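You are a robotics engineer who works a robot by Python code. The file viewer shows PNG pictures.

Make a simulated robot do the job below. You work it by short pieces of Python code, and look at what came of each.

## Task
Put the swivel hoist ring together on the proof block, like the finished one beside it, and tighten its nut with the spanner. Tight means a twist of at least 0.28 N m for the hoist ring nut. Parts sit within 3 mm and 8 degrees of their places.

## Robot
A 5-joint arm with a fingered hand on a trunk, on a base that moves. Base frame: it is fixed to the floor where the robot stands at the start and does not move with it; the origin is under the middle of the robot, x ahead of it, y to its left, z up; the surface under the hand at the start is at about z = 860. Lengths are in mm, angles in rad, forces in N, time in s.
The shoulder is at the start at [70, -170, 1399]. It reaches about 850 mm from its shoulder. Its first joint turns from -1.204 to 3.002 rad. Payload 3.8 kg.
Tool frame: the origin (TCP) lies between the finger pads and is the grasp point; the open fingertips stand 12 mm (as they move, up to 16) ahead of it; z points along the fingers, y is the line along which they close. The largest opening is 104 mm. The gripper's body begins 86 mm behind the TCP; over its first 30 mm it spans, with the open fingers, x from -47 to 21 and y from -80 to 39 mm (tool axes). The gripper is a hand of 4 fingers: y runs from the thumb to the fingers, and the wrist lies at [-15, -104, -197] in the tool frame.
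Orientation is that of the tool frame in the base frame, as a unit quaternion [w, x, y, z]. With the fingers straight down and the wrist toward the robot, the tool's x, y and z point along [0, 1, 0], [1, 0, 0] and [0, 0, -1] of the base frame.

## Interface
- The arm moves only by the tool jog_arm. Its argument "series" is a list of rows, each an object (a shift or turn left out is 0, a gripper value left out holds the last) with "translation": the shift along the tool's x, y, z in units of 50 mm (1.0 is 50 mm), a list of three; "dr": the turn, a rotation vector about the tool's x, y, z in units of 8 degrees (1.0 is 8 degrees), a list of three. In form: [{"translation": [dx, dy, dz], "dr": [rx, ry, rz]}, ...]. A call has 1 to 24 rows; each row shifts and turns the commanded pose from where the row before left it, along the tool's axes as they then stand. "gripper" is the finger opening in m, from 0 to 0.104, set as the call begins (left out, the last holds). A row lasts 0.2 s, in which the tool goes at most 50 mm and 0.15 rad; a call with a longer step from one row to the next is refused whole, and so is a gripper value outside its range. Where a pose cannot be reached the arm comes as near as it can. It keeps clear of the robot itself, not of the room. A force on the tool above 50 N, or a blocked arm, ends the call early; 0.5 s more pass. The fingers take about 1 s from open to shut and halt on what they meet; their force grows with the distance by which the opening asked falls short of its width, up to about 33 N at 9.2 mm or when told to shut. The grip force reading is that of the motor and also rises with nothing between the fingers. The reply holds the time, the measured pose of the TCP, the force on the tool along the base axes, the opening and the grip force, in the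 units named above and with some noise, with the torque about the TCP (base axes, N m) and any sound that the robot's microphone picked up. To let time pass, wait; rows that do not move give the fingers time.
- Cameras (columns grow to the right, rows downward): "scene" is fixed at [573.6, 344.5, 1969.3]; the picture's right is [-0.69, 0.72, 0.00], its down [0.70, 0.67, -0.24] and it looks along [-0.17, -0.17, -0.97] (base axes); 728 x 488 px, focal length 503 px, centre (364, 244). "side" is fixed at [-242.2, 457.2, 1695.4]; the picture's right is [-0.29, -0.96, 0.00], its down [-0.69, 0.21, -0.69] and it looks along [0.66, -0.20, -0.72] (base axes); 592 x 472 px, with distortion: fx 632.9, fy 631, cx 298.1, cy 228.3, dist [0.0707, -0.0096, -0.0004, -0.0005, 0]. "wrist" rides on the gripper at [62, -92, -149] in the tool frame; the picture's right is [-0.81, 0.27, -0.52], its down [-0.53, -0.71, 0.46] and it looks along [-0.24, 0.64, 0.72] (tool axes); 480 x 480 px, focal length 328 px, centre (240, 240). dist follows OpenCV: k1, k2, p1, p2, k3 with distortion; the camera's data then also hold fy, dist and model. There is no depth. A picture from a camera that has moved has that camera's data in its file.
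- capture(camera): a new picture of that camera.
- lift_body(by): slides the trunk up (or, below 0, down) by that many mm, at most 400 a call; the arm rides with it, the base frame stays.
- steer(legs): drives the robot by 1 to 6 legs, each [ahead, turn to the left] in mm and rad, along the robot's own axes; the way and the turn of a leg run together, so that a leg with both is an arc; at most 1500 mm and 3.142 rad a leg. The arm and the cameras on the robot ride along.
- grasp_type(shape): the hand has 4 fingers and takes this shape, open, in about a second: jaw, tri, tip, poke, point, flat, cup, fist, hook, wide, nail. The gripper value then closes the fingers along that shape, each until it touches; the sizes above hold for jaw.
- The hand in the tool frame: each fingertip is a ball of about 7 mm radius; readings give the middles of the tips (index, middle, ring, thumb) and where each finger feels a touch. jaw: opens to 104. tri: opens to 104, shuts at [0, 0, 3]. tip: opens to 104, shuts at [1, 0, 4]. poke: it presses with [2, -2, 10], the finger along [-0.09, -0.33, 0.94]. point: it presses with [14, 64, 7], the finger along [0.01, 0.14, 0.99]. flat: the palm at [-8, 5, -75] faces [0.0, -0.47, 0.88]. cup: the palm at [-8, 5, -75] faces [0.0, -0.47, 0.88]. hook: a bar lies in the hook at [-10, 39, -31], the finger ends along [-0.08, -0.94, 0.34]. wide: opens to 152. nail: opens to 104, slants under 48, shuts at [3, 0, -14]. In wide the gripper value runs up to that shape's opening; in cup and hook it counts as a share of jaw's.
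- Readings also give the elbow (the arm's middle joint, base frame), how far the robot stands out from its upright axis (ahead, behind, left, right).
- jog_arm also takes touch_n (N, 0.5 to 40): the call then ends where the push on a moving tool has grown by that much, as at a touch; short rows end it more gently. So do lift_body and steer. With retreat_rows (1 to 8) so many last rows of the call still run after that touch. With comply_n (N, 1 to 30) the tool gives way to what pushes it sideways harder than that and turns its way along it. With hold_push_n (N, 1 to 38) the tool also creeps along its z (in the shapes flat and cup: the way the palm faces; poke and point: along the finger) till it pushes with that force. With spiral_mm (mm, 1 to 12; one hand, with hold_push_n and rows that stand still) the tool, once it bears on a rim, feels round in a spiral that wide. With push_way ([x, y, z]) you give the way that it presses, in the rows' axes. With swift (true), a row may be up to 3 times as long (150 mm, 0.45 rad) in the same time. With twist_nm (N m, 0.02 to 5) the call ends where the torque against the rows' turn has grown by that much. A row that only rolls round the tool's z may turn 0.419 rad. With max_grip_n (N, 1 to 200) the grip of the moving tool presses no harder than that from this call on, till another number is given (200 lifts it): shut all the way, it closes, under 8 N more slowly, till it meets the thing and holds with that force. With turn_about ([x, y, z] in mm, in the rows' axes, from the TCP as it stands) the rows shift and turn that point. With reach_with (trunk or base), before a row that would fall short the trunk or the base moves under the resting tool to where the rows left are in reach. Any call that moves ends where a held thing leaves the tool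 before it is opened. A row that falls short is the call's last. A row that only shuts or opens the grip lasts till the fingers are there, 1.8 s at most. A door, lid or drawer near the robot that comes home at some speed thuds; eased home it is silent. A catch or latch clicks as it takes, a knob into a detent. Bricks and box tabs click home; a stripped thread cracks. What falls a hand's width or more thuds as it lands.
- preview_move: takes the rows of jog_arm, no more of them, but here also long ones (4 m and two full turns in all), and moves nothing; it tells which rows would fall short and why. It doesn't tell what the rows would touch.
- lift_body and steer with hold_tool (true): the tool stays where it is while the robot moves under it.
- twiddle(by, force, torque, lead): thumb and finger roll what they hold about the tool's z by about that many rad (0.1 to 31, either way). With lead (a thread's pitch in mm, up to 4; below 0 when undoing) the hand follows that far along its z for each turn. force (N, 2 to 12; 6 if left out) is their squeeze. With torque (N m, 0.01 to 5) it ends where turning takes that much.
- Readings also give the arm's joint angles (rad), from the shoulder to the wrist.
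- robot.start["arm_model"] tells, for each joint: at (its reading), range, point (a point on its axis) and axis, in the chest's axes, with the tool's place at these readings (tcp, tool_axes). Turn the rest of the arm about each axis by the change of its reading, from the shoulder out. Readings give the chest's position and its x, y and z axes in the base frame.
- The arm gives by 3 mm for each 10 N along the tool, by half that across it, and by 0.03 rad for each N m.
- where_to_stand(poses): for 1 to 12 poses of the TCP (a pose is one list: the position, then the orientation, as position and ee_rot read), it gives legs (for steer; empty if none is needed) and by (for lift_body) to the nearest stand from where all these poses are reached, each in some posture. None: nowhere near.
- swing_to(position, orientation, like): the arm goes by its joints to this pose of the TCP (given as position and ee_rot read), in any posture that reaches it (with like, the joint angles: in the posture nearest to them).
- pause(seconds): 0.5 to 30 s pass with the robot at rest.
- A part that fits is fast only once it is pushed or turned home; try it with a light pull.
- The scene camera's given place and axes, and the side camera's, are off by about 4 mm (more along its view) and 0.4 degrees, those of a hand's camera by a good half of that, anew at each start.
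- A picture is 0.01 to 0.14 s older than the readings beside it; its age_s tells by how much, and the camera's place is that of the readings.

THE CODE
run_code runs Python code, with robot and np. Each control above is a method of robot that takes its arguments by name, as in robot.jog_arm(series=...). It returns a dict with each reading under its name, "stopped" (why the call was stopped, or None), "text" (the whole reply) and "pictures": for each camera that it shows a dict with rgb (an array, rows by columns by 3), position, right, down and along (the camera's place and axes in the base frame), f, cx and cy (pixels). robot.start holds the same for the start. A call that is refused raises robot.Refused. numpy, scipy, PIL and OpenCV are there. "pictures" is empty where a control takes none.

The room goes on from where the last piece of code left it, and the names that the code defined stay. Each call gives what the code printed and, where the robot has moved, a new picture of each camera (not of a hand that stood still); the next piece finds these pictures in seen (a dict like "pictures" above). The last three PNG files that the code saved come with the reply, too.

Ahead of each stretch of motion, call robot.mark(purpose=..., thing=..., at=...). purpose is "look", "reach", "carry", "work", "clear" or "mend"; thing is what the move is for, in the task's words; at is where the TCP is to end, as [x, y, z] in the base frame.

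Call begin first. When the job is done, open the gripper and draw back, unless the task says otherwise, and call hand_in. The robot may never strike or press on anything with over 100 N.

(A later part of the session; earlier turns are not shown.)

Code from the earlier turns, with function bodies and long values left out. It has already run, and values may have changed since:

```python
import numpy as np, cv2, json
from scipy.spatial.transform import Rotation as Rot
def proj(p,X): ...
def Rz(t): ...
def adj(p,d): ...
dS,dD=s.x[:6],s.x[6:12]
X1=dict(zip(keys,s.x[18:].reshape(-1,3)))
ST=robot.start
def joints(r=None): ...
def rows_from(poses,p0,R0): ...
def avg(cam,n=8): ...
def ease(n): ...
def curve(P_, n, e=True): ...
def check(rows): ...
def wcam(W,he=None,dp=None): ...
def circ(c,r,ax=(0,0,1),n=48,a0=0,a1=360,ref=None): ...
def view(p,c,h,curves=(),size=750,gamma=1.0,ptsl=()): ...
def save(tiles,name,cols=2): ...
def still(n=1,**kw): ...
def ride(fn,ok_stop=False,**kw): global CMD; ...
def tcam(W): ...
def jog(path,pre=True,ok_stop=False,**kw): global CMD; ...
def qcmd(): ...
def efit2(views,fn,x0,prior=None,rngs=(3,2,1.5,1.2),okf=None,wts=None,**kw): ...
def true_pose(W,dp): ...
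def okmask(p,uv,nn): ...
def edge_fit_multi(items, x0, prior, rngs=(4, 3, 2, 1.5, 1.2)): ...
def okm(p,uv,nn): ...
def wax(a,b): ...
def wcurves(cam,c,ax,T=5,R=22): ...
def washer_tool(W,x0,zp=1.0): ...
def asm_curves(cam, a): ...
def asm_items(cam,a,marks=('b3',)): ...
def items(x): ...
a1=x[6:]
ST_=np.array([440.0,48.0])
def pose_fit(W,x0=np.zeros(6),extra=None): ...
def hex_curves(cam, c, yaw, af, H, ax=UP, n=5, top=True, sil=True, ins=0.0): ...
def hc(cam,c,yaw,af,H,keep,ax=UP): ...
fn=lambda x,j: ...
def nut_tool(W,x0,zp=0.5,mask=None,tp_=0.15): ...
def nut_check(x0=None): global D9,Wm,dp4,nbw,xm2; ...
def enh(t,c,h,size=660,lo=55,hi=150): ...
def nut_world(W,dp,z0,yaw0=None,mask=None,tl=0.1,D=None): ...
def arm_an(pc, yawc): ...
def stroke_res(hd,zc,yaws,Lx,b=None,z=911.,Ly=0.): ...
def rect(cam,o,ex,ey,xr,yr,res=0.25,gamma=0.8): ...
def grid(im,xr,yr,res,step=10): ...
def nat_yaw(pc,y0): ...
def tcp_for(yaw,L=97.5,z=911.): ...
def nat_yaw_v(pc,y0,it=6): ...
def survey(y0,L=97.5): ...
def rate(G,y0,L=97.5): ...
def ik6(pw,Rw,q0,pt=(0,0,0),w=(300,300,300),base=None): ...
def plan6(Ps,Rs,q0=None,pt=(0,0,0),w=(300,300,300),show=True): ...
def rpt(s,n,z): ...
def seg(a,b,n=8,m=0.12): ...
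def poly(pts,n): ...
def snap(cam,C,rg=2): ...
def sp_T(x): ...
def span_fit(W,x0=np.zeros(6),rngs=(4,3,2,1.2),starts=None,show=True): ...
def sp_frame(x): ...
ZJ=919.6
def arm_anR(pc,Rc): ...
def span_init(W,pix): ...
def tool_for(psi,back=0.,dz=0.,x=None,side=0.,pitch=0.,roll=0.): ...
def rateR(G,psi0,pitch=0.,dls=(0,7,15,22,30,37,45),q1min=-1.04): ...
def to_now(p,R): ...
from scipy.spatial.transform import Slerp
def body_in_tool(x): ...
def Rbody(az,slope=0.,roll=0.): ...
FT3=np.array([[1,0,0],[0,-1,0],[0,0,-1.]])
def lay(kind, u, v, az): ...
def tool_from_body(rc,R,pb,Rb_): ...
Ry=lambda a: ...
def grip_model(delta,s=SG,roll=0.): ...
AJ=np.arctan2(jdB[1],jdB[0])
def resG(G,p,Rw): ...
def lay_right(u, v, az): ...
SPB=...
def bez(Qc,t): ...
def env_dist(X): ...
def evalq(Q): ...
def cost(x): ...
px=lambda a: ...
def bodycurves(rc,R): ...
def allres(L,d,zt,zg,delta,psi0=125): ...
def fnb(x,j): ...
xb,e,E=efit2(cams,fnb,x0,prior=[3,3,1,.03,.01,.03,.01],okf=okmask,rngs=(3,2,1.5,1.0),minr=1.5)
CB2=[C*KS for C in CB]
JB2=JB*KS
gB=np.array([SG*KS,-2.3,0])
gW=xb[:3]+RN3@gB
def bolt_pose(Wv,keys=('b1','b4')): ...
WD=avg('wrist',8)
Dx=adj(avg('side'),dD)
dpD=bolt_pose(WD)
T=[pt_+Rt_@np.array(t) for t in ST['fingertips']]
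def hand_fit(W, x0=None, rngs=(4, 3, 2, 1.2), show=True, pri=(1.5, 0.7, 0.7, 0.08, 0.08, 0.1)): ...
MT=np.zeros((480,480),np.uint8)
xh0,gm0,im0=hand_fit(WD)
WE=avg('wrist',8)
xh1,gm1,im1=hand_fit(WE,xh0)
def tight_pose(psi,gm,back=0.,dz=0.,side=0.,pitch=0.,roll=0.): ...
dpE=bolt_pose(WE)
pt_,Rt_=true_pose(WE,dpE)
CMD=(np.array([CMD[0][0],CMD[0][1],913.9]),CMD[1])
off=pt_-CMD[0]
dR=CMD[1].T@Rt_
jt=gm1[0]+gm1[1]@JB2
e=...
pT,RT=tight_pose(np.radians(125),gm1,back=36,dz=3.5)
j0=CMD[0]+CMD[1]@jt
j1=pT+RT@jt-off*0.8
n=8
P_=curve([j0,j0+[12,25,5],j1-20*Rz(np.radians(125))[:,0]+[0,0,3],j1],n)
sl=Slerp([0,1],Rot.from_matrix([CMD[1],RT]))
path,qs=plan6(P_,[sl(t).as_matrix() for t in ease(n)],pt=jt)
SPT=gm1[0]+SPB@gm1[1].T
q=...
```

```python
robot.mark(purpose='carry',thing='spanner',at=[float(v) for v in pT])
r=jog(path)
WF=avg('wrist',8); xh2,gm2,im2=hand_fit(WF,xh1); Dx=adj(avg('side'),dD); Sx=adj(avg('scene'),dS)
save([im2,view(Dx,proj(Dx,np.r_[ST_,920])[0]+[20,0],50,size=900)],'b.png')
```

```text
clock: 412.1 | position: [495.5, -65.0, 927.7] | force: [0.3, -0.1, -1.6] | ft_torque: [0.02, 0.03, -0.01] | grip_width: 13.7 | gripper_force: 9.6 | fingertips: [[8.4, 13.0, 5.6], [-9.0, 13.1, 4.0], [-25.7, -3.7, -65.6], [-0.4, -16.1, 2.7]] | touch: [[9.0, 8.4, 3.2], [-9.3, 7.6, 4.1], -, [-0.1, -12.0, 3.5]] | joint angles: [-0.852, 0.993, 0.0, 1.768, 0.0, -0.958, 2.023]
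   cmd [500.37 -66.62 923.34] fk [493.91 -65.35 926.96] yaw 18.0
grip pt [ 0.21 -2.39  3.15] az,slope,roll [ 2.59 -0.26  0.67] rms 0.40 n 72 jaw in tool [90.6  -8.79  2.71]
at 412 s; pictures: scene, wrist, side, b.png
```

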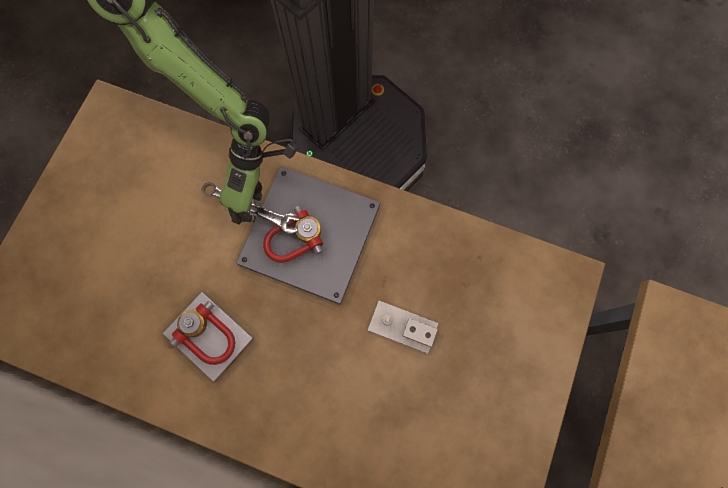

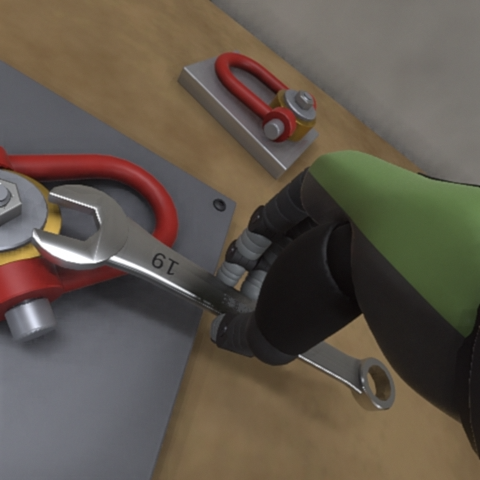

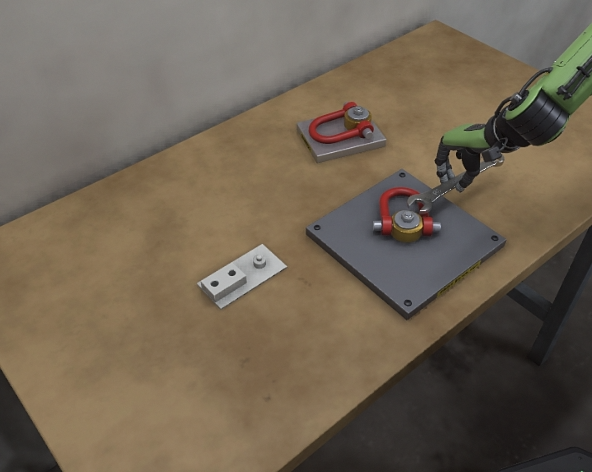

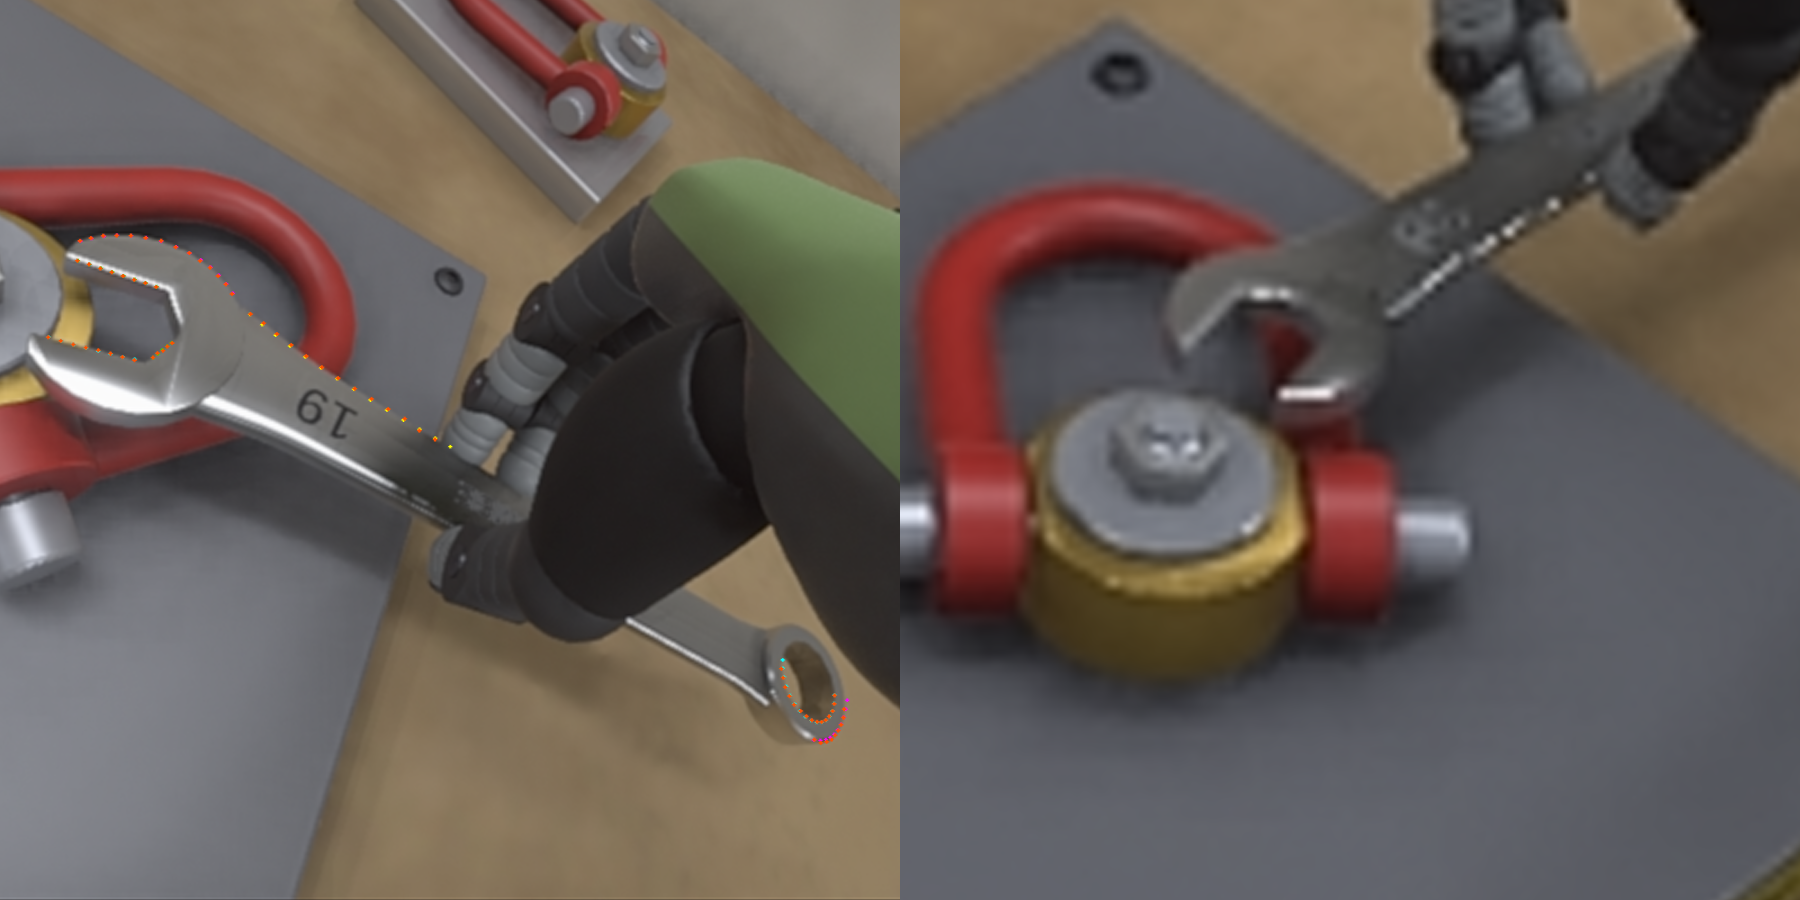

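```python
print(a1)
c=wcam(WF); cs=[circ([*ST_,914.3],21.),circ(X1['b4'],6.4)]+[C for C in hex_curves(c,np.r_[ST_,924.3],np.radians(35),18.6,9.6) if C is not None]
save([view(c,(70,240),110,cs,size=900,gamma=0.7),view(Sx,proj(Sx,np.r_[ST_,920])[0]+[-20,-5],36,size=900)],'b.png')
```

```text
[439.94  47.17 451.33  80.61   1.24  27.82 908.8   27.75]
at 412 s; pictures: b.png
```

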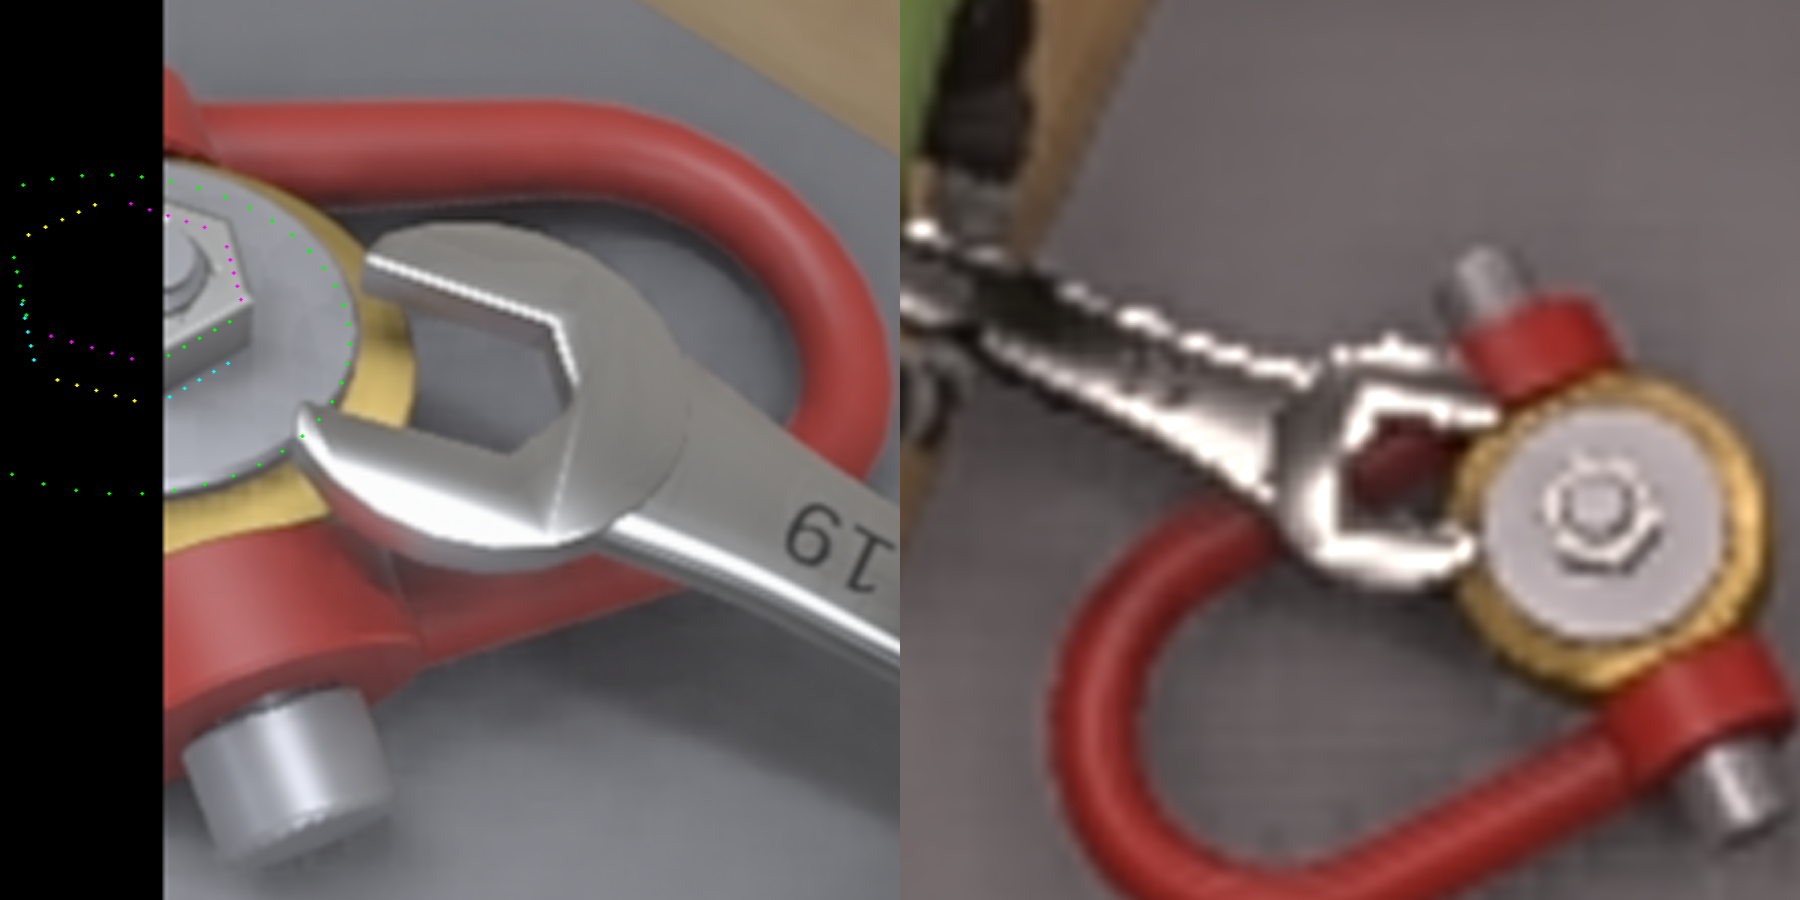

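```python
def nut_cam(Wv,yaw,dp0=np.zeros(6),mask=None,marks=('b4',),rngs=(3,2,1.5,1.2)):
    m=np.zeros((480,480),np.uint8) if mask is None else mask
    def items(x):
        c=wcam(Wv,dp=x[:6]); c['mask']=m
        hx=[C for C in hex_curves(c,np.r_[ST_,924.3],x[6],18.6,10.0,n=7) if C is not None]
        return [(c,hx,{},okmask,1.5),(c,[circ([ST_[0]+x[8],ST_[1]+x[9],914.1],x[7],n=48)],{},okmask,0.7),(c,[circ(X1[k],6.4,n=20) for k in marks],{},okmask,0.7)]
    x0=np.r_[dp0,yaw,22.,0,0]; xr=np.r_[np.zeros(6),yaw,22.,0,0]; sg=np.r_[2,2,2,.002,.002,.002,.05,.7,.4,.4]
    x,e,E=edge_fit_multi(items,x0,lambda y:(y-xr)/sg,rngs=rngs)
    print('dp',x[:3].round(2),(x[3:6]*1000).round(1),'nut yaw %.1f washer r %.1f off'%(np.degrees(x[6]),x[7]),x[8:].round(2),'rms %.2f'%e,'true tcp',true_pose(Wv,x[:6])[0])
    it=items(x); return x,view(it[0][0],(70,240),110,it[0][1]+it[1][1],size=900,gamma=0.7,ptsl=np.vstack(E[:2]))
def sp_mask(gm,dil=5):
    m=MT.copy(); t=tcam(WF); a=np.radians(np.arange(0,360,15))
    for z in (-3.4,3.4):
        P_=np.c_[197+24*np.cos(a),23*np.sin(a),z+0*a]; cv2.fillConvexPoly(m,cv2.convexHull(proj(t,gm[0]+P_@gm[1].T).astype(np.int32)),1)
    return cv2.dilate(m,np.ones((dil,dil),np.uint8))
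xn,imn=nut_cam(WF,np.radians(35),np.r_[0.3,0,-1.5,0,0,0],mask=sp_mask(gm2))
pt_,Rt_=true_pose(WF,xn[:6])
def jaw_rel(pt_,Rt_,gm,psi):
    R=Rt_@gm[1]; j=pt_+Rt_@(gm[0]+gm[1]@JB2); d=Rz(psi).T@(j-np.r_[ST_,0]); E=np.degrees(Rot.from_matrix(R@Rz(AJ)).as_euler('ZYX'))
    print('jaw along %.2f left %.2f z %.2f | dir %.1f slope %.1f roll %.1f'%(*d,*E)); return d,E
for g in (gm1,gm2): jaw_rel(pt_,Rt_,g,xn[6]+np.pi/2)
# local offsets of the fixed cameras from the washer
loc={}
for nm,cm in (('S',Sx),('D',Dx)):
    x,e,E=efit2([cm],lambda x,j:[circ([x[0],x[1],914.1],x[2],n=36)],[*ST_,22.],rngs=(1.5,1.2,1.0)); print(nm,'washer',x,e)
    cc=dict(cm); cc['position']=np.array(cm['position'])-np.r_[x[:2]-ST_-xn[8:],0]; loc[nm]=cc
cw=lambda g:[pt_+Rt_@g[0]+C@(Rt_@g[1]).T for C in CB2]
save([imn,view(loc['S'],proj(Sx,np.r_[ST_,920])[0]+[-20,-5],30,cw(gm1),size=900),view(loc['D'],proj(Dx,np.r_[ST_,920])[0]+[15,-10],35,cw(gm1),size=900),view(loc['D'],proj(Dx,np.r_[ST_,920])[0]+[15,-10],35,cw(gm2),size=900)],'b.png')
```

```text
dp [ 0.05  0.36 -1.94] [ 0.3 -4.   1.6] nut yaw 35.2 washer r 22.0 off [-0.12  0.36] rms 0.18 true tcp [495.55 -64.64 925.76]
jaw along -34.91 left 0.14 z 921.42 | dir 124.9 slope 0.4 roll -1.0
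jaw along -34.89 left 1.24 z 923.64 | dir 125.4 slope -0.6 roll -0.2
S washer [440.04  48.15  20.84] 0.1196628469173323
D washer [440.29  48.22  21.63] 0.28853251279239306
at 412 s; pictures: b.png
```

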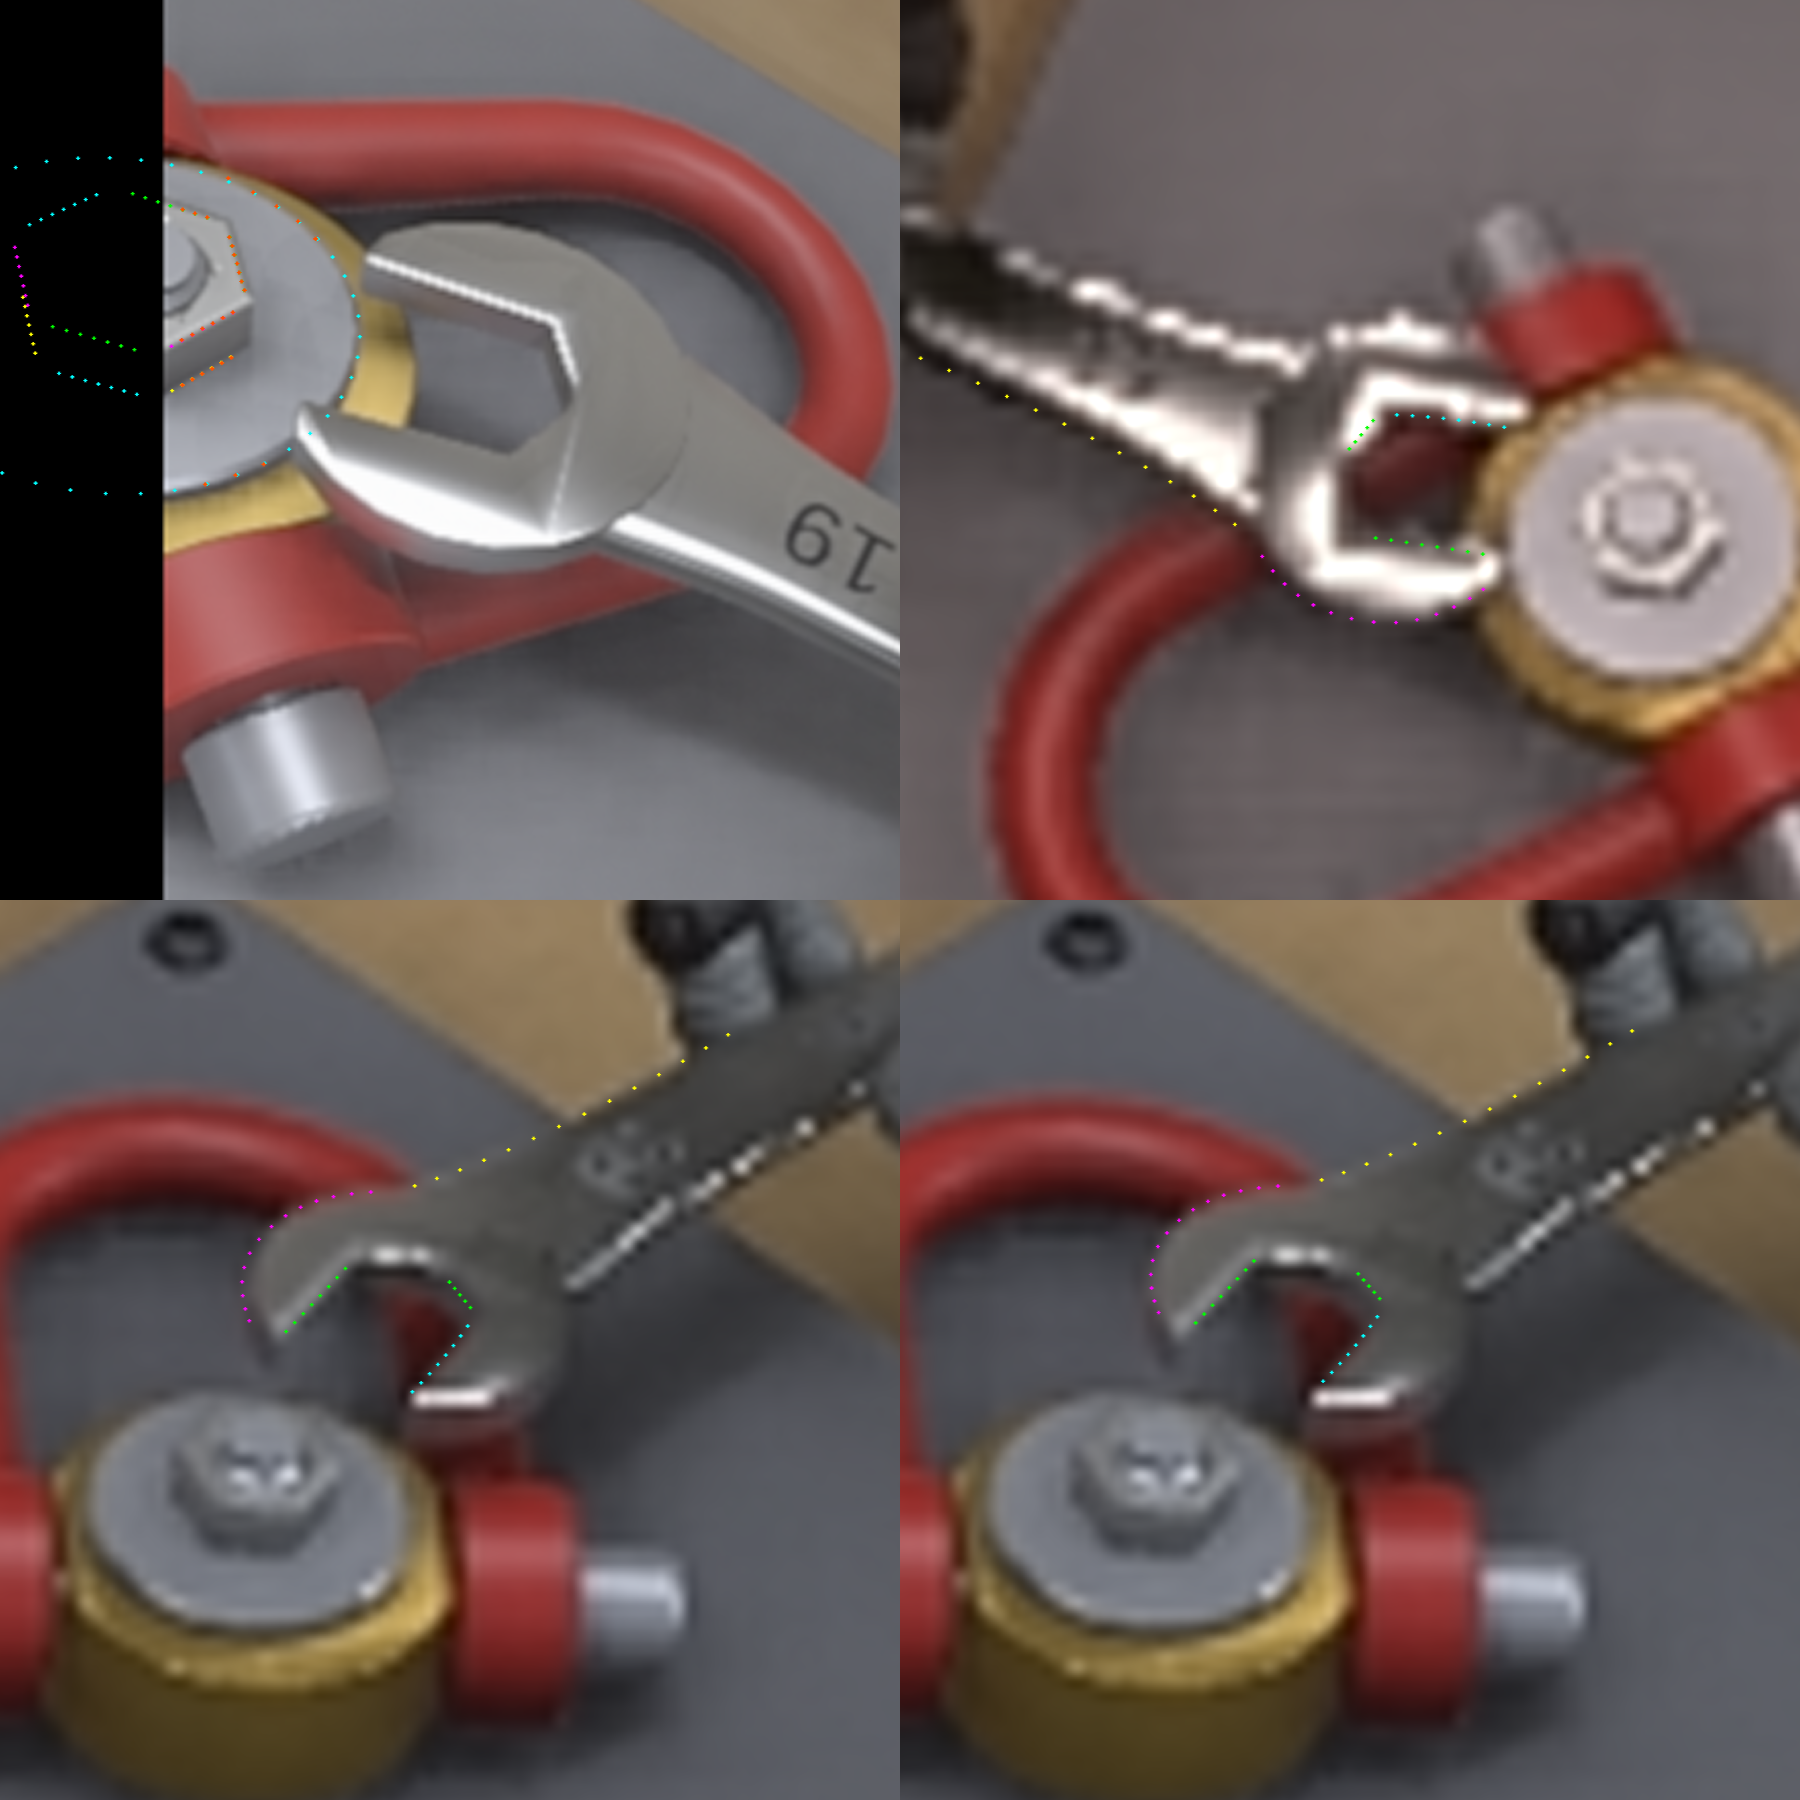

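```python
GM=gm1; PSI=xn[6]+np.pi/2; d,E=jaw_rel(pt_,Rt_,GM,PSI); jt=GM[0]+GM[1]@JB2
jC=CMD[0]+CMD[1]@jt; mv=Rz(PSI)@np.array([-1.5-d[0],-d[1],0]); dz=920.0-d[2]
Rgo=Rz(PSI-np.radians(E[0]))@CMD[1]
ts=np.array([0.13,0.29,0.45,0.61,0.77,0.9,1.0])
path,qs=plan6([jC+mv*t+[0,0,dz*min(1,t*3)] for t in ts],[Rgo]*len(ts),pt=jt,w=(150,400,400))
robot.mark(purpose='reach',thing='hoist ring nut',at=[float(v) for v in pt_+mv+[0,0,dz]])
r=jog(path,ok_stop=True,touch_n=3.0)
WG=avg('wrist',8); xh3,gm3,im3=hand_fit(WG,xh1); Dx=adj(avg('side'),dD); Sx=adj(avg('scene'),dS)
save([im3,view(WG,(70,240),80,size=900,gamma=0.7),view(Dx,proj(Dx,np.r_[ST_,920])[0]+[10,-5],35,size=900),view(Sx,proj(Sx,np.r_[ST_,920])[0]+[-10,-3],30,size=900)],'b.png')
```

```text
jaw along -34.91 left 0.14 z 921.42 | dir 124.9 slope 0.4 roll -1.0
orient. resid [[-0.2, 0.0, -0.0], [-0.3, 0.0, -0.0], [-0.4, 0.0, -0.0], [-0.5, 0.0, -0.0], [-0.5, 0.0, -0.0], [-0.5, 0.0, -0.0], [-0.6, 0.0, -0.0]]
clock: 414.5 | position: [477.1, -37.3, 926.2] | force: [-0.1, 0.0, -1.4] | ft_torque: [0.02, -0.01, -0.03] | grip_width: 13.7 | gripper_force: 9.5 | fingertips: [[8.4, 13.0, 5.6], [-9.0, 13.1, 4.0], [-25.7, -3.7, -65.6], [-0.4, -16.1, 2.7]] | touch: [[9.1, 8.1, 3.7], [-9.3, 8.0, 4.1], -, [-0.4, -12.5, 3.3]] | joint angles: [-0.735, 0.911, 0.0, 1.787, 0.0, -1.047, 1.885]
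   cmd [481.69 -39.04 921.95] fk [476.29 -37.17 926.52] yaw 18.6
grip pt [ 1.84 -1.18  4.69] az,slope,roll [ 1.07  1.42 -2.27] rms 0.40 n 67 jaw in tool [92.33 -5.17  7.03]
at 414 s; pictures: scene, wrist, side, b.png
```

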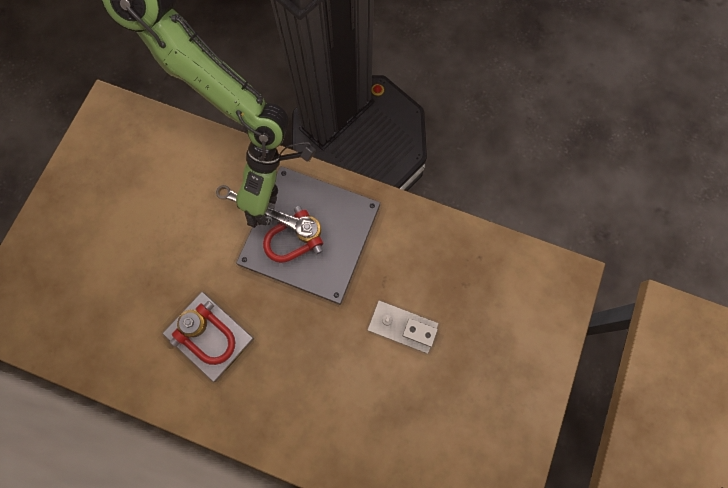

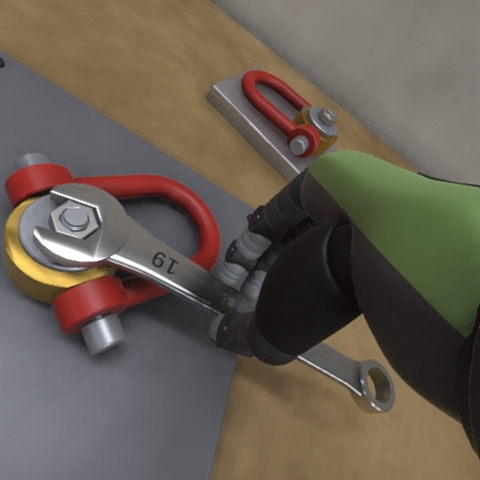

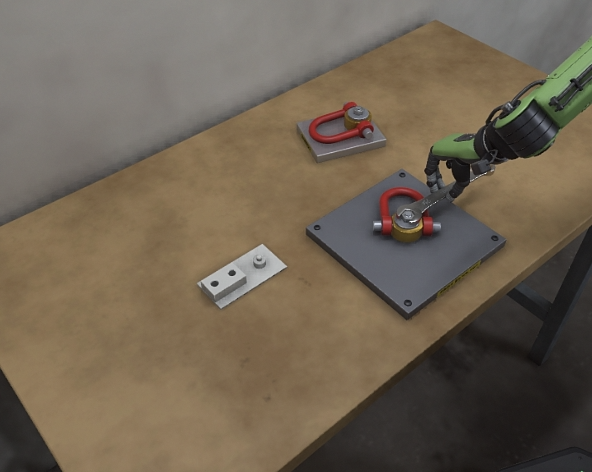

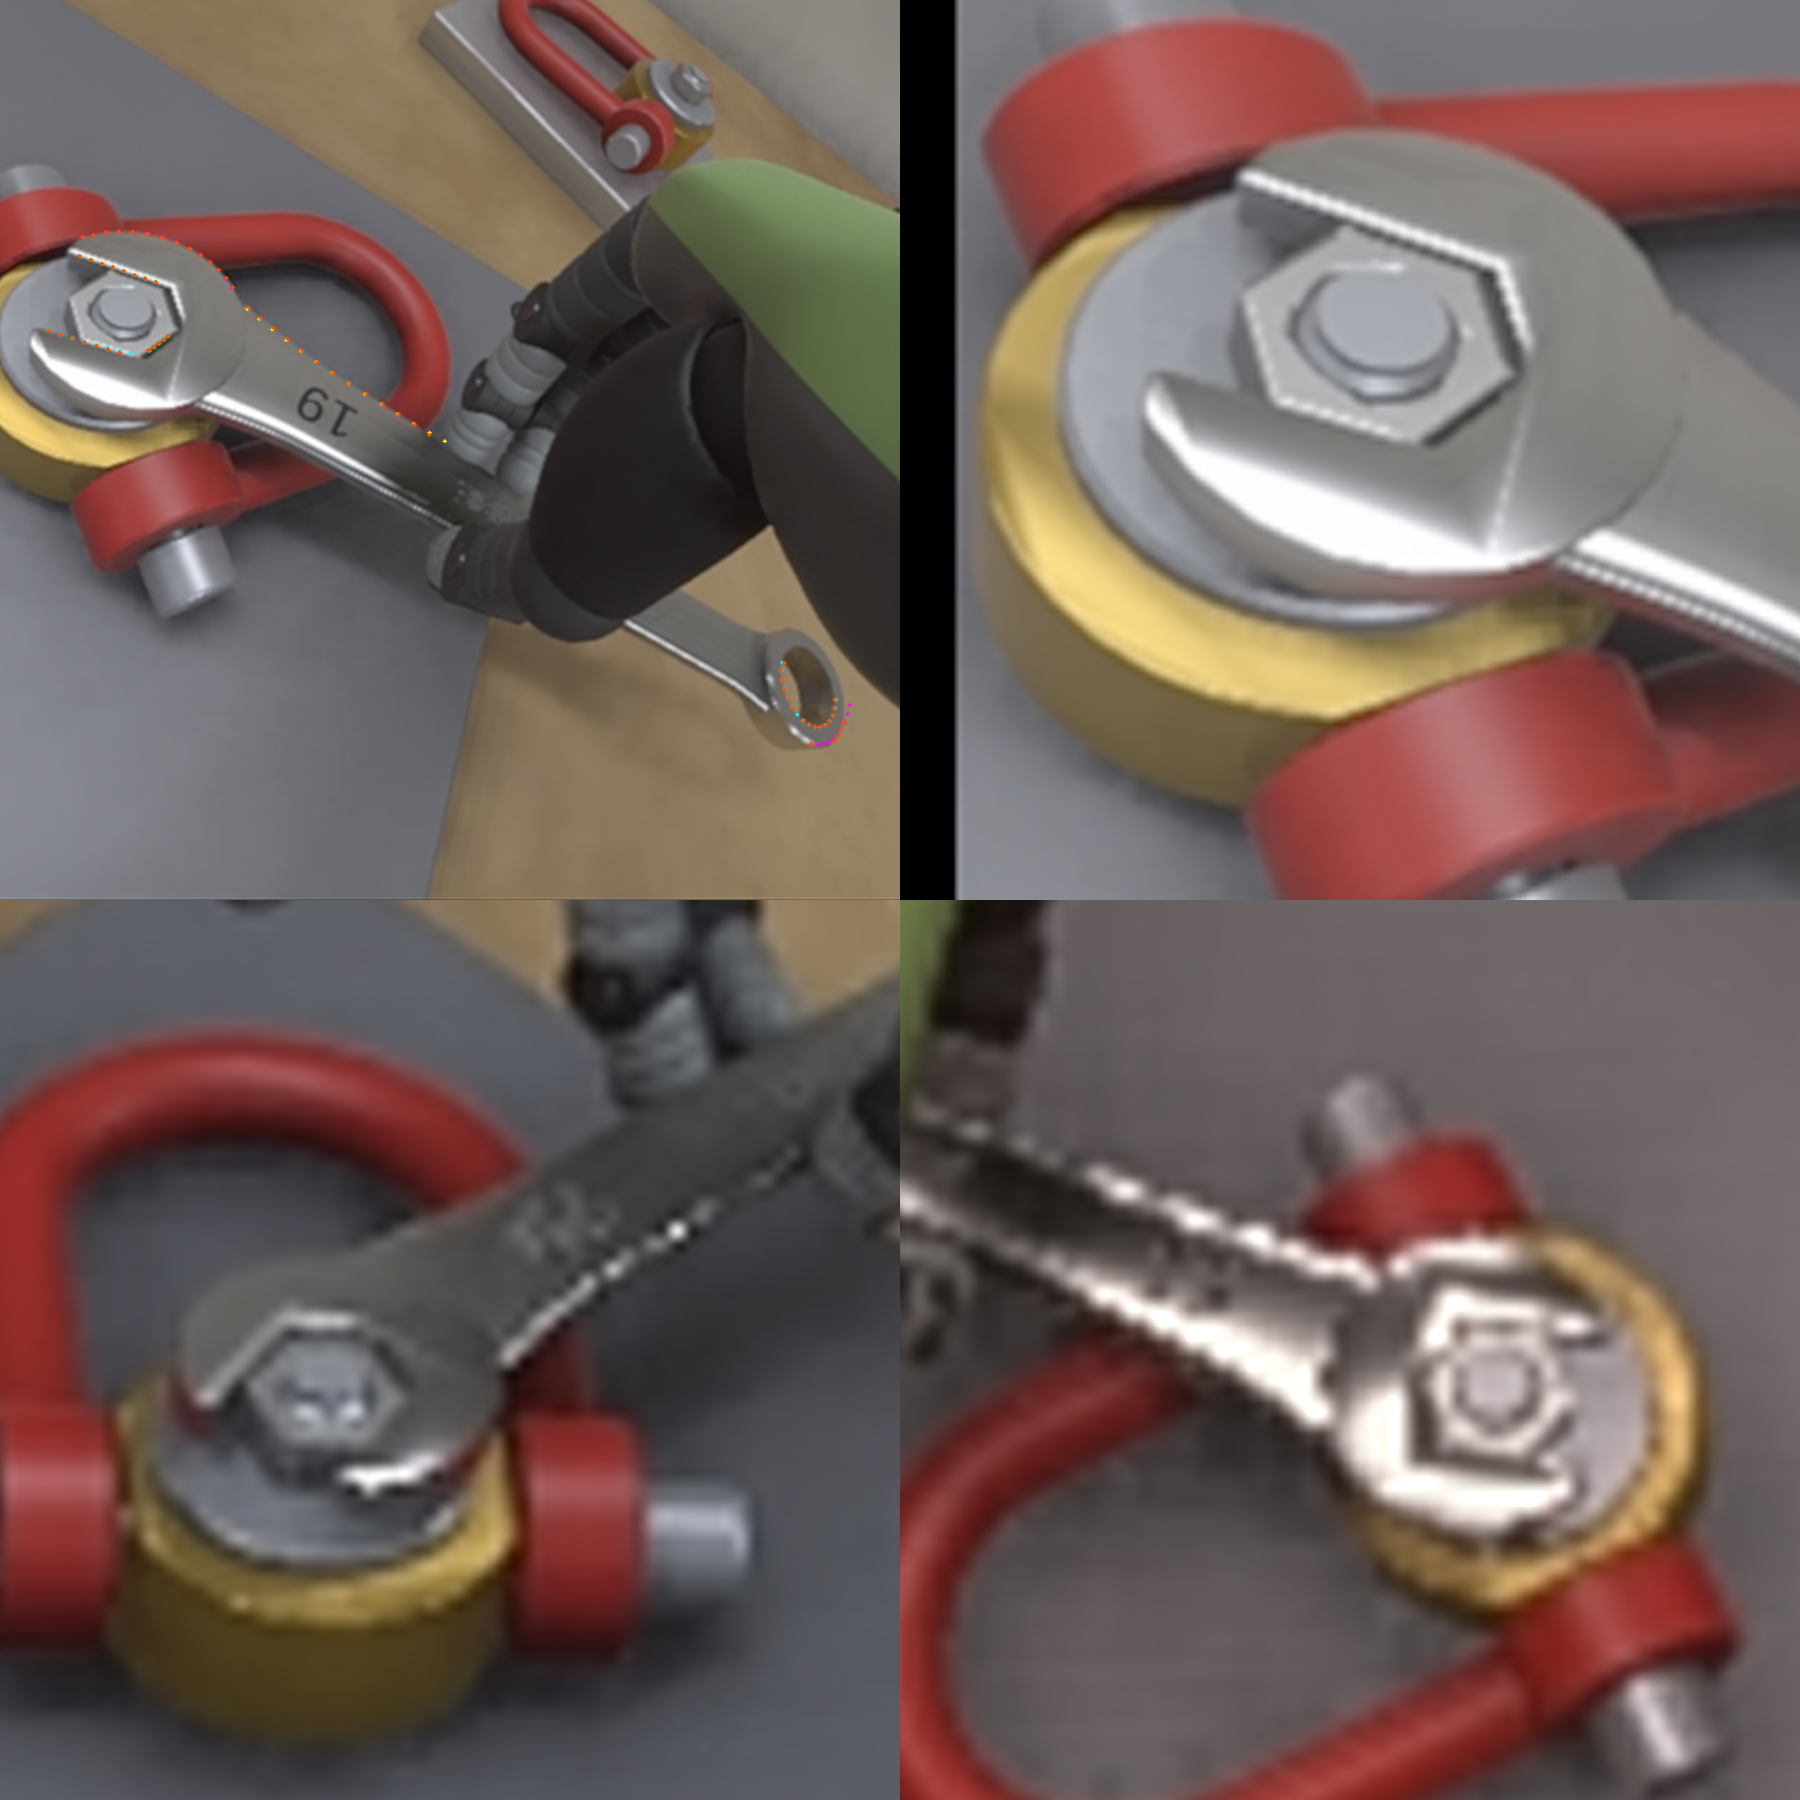

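```python
jC=CMD[0]+CMD[1]@jt; R00=CMD[1].copy(); ANG=0.
def turn_path(angs,dz=-1.0,inw=0.5):
    Ps=[];Rs=[]
    for a in angs:
        s=min(1,a/4.); Ps.append(jC+np.array([0,0,dz*s])+inw*s*Rz(PSI-np.radians(a))[:,0]); Rs.append(Rz(-np.radians(a))@R00)
    return plan6(Ps,Rs,pt=jt,w=(150,400,400),show=False)[0]
def twist(r=None):
    r=ST if r is None else r; F=np.array(r.get('mean force') or r['force'],float); p=np.array(r['position'])-np.r_[ST_,0]
    tz=(p[0]*F[1]-p[1]*F[0])/1000; d=-p[:2]/np.linalg.norm(p[:2])
    print('TWIST %.3f (force part %.3f, Mz %.2f) radial %.2f Fz %.2f lever %.0f'%(tz+r['ft_torque'][2],tz,r['ft_torque'][2],F[:2]@d,F[2],np.linalg.norm(p[:2]))); return tz+r['ft_torque'][2]
print([k for k in ST.keys()])
angs=np.arange(1,21)*1.0; path=turn_path(angs)
robot.mark(purpose='work',thing='hoist ring nut',at=[float(v) for v in path[-1][0]+off])
r=jog(path,ok_stop=True,touch_n=3.0); twist()
WH=avg('wrist',8); Dx=adj(avg('side'),dD)
save([view(WH,(220,280),200,size=900,gamma=0.8),view(WH,(70,240),80,size=900,gamma=0.7)],'b.png')
```

```text
['stopped', 'text', 'clock', 'position', 'ee_rot', 'force', 'ft_torque', 'grip_width', 'gripper_force', 'shape', 'fingertips', 'touch', 'joint angles', 'elbow', "joints allow a turn about the tool's z of", 'trunk travel left (down, up)', 'robot x, y, heading', 'stands out', 'chest position', 'chest axes', 'pictures']
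clock: 417.2 | position: [463.8, -41.0, 924.4] | force: [1.4, 0.2, -1.2] | ft_torque: [0.01, 0.07, 0.01] | grip_width: 14.4 | gripper_force: 9.9 | fingertips: [[8.4, 13.0, 5.6], [-9.8, 15.2, 3.4], [-25.7, -3.7, -65.6], [-1.0, -16.1, 2.7]] | touch: [[9.2, 7.0, 4.8], [-8.7, 9.1, 3.1], -, [0.3, -12.3, 3.1]] | joint angles: [-0.679, 0.84, 0.0, 1.82, 0.0, -1.211, 1.939] | stopped in row 11: the force on the tool changed by as much as was asked; the commanded pose now lies on the row's line, as far along as the tool got
   cmd [464.82 -43.99 920.96] fk [463.16 -41.09 926.05] yaw 9.2
TWIST 0.139 (force part 0.129, Mz 0.01) radial -0.17 Fz -1.20 lever 92
at 417 s; pictures: scene, wrist, side, b.png
```

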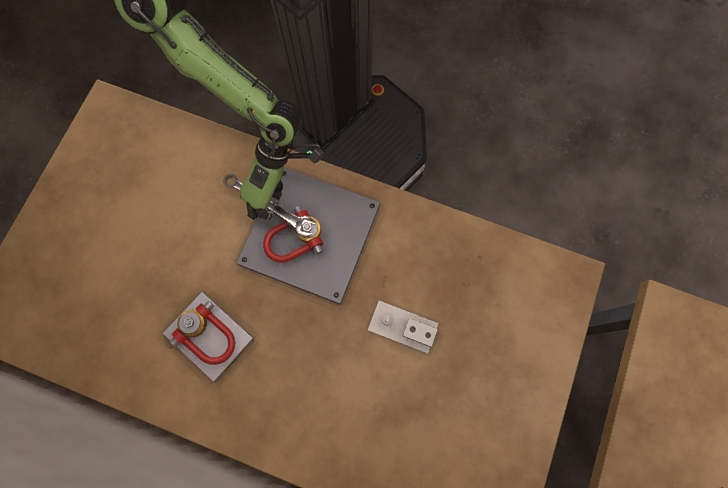

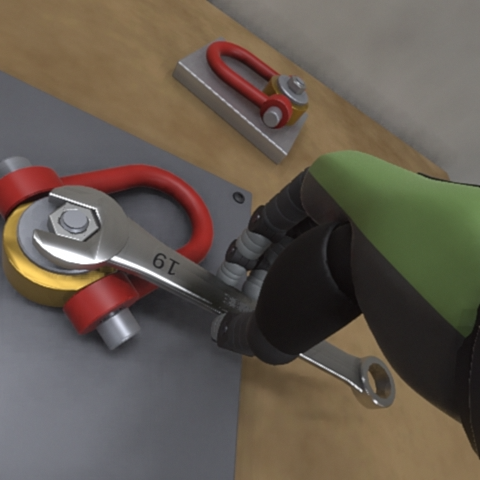

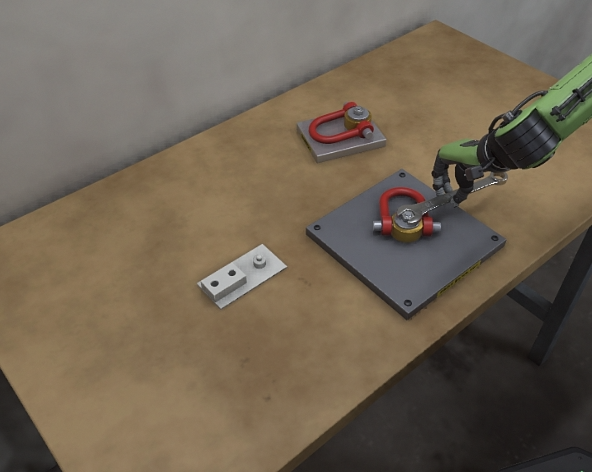

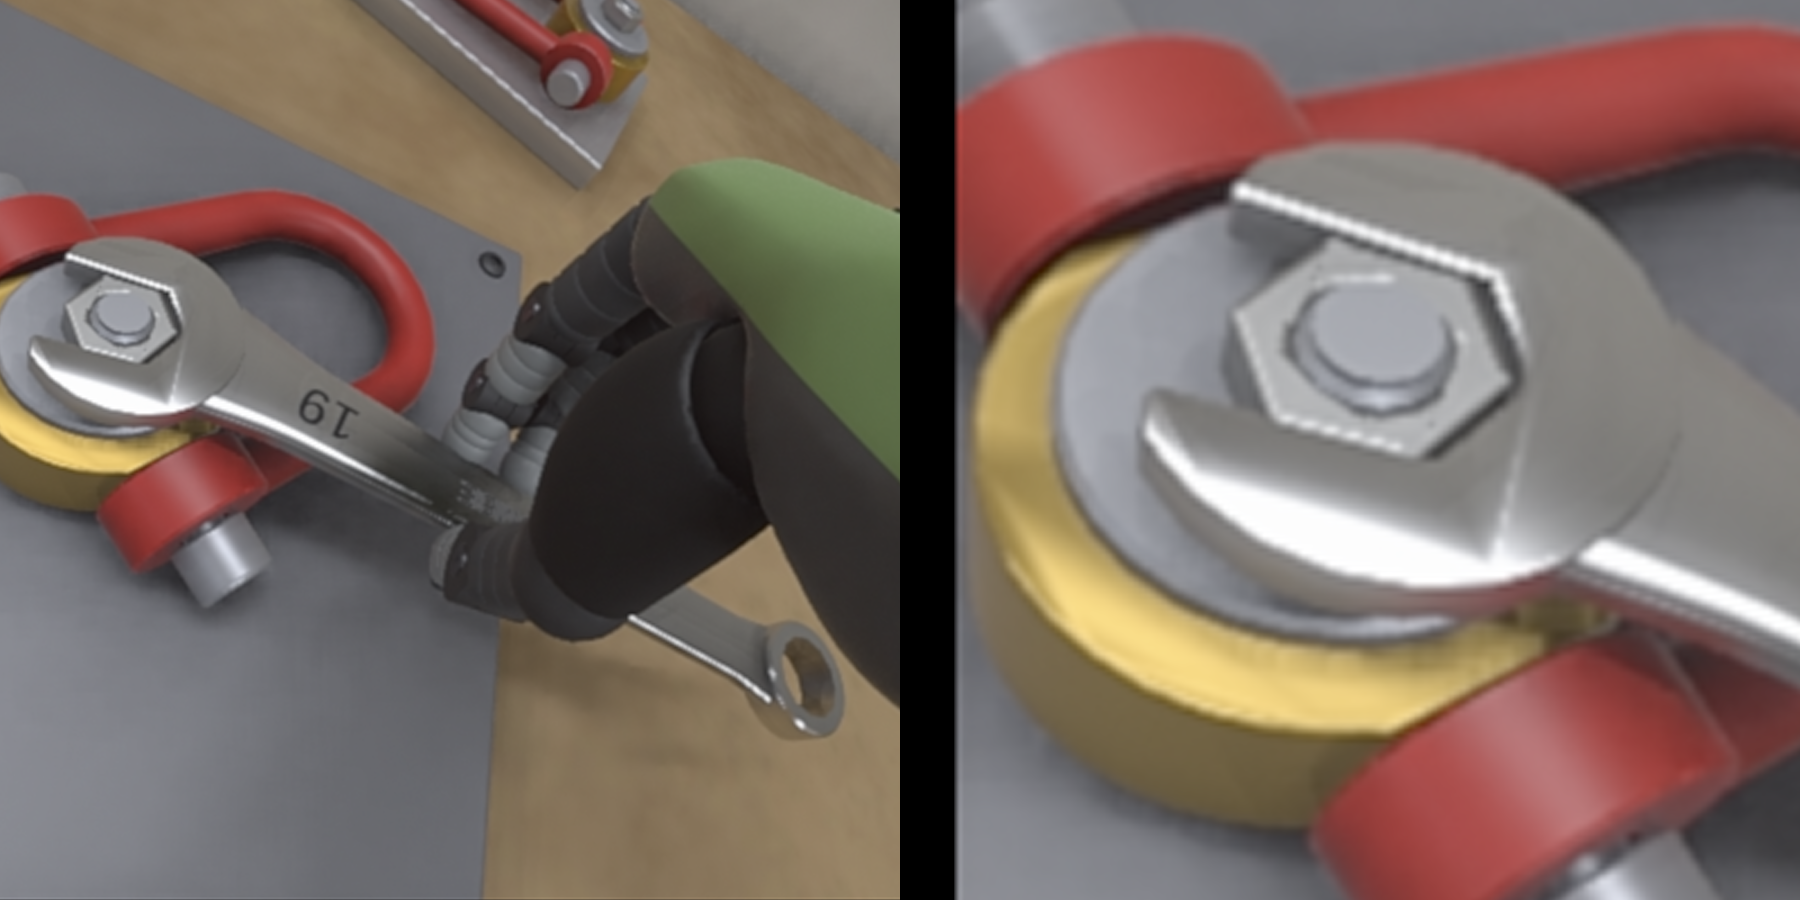

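```python
ANG=11.
path=turn_path([ANG+1,ANG+2,ANG+3]); path+=[path[-1]]*3
r=jog(path,ok_stop=True,touch_n=6.0); twist(); ANG+=3
WH=avg('wrist',8)
save([view(WH,(220,280),200,size=900,gamma=0.8),view(WH,(70,240),80,size=900,gamma=0.7)],'b.png')
```

```text
clock: 418.5 | position: [461.1, -40.5, 925.1] | force: [1.9, 1.3, -1.8] | mean force: [2.04, 1.71, -1.49] | ft_torque: [0.05, 0.01, 0.04] | grip_width: 14.9 | gripper_force: 10.2 | fingertips: [[9.3, 13.3, 4.6], [-9.8, 15.2, 3.4], [-25.7, -3.7, -65.6], [-0.3, -16.7, 3.2]] | touch: [[8.3, 7.6, 4.1], [-8.9, 8.9, 2.7], -, [0.2, -12.2, 3.1]] | joint angles: [-0.656, 0.817, 0.0, 1.824, 0.0, -1.265, 1.967]
   cmd [460.15 -44.88 920.96] fk [461.75 -40.63 926.  ] yaw 5.4
TWIST 0.257 (force part 0.217, Mz 0.04) radial 1.19 Fz -1.49 lever 91
at 419 s; pictures: scene, wrist, side, b.png
```

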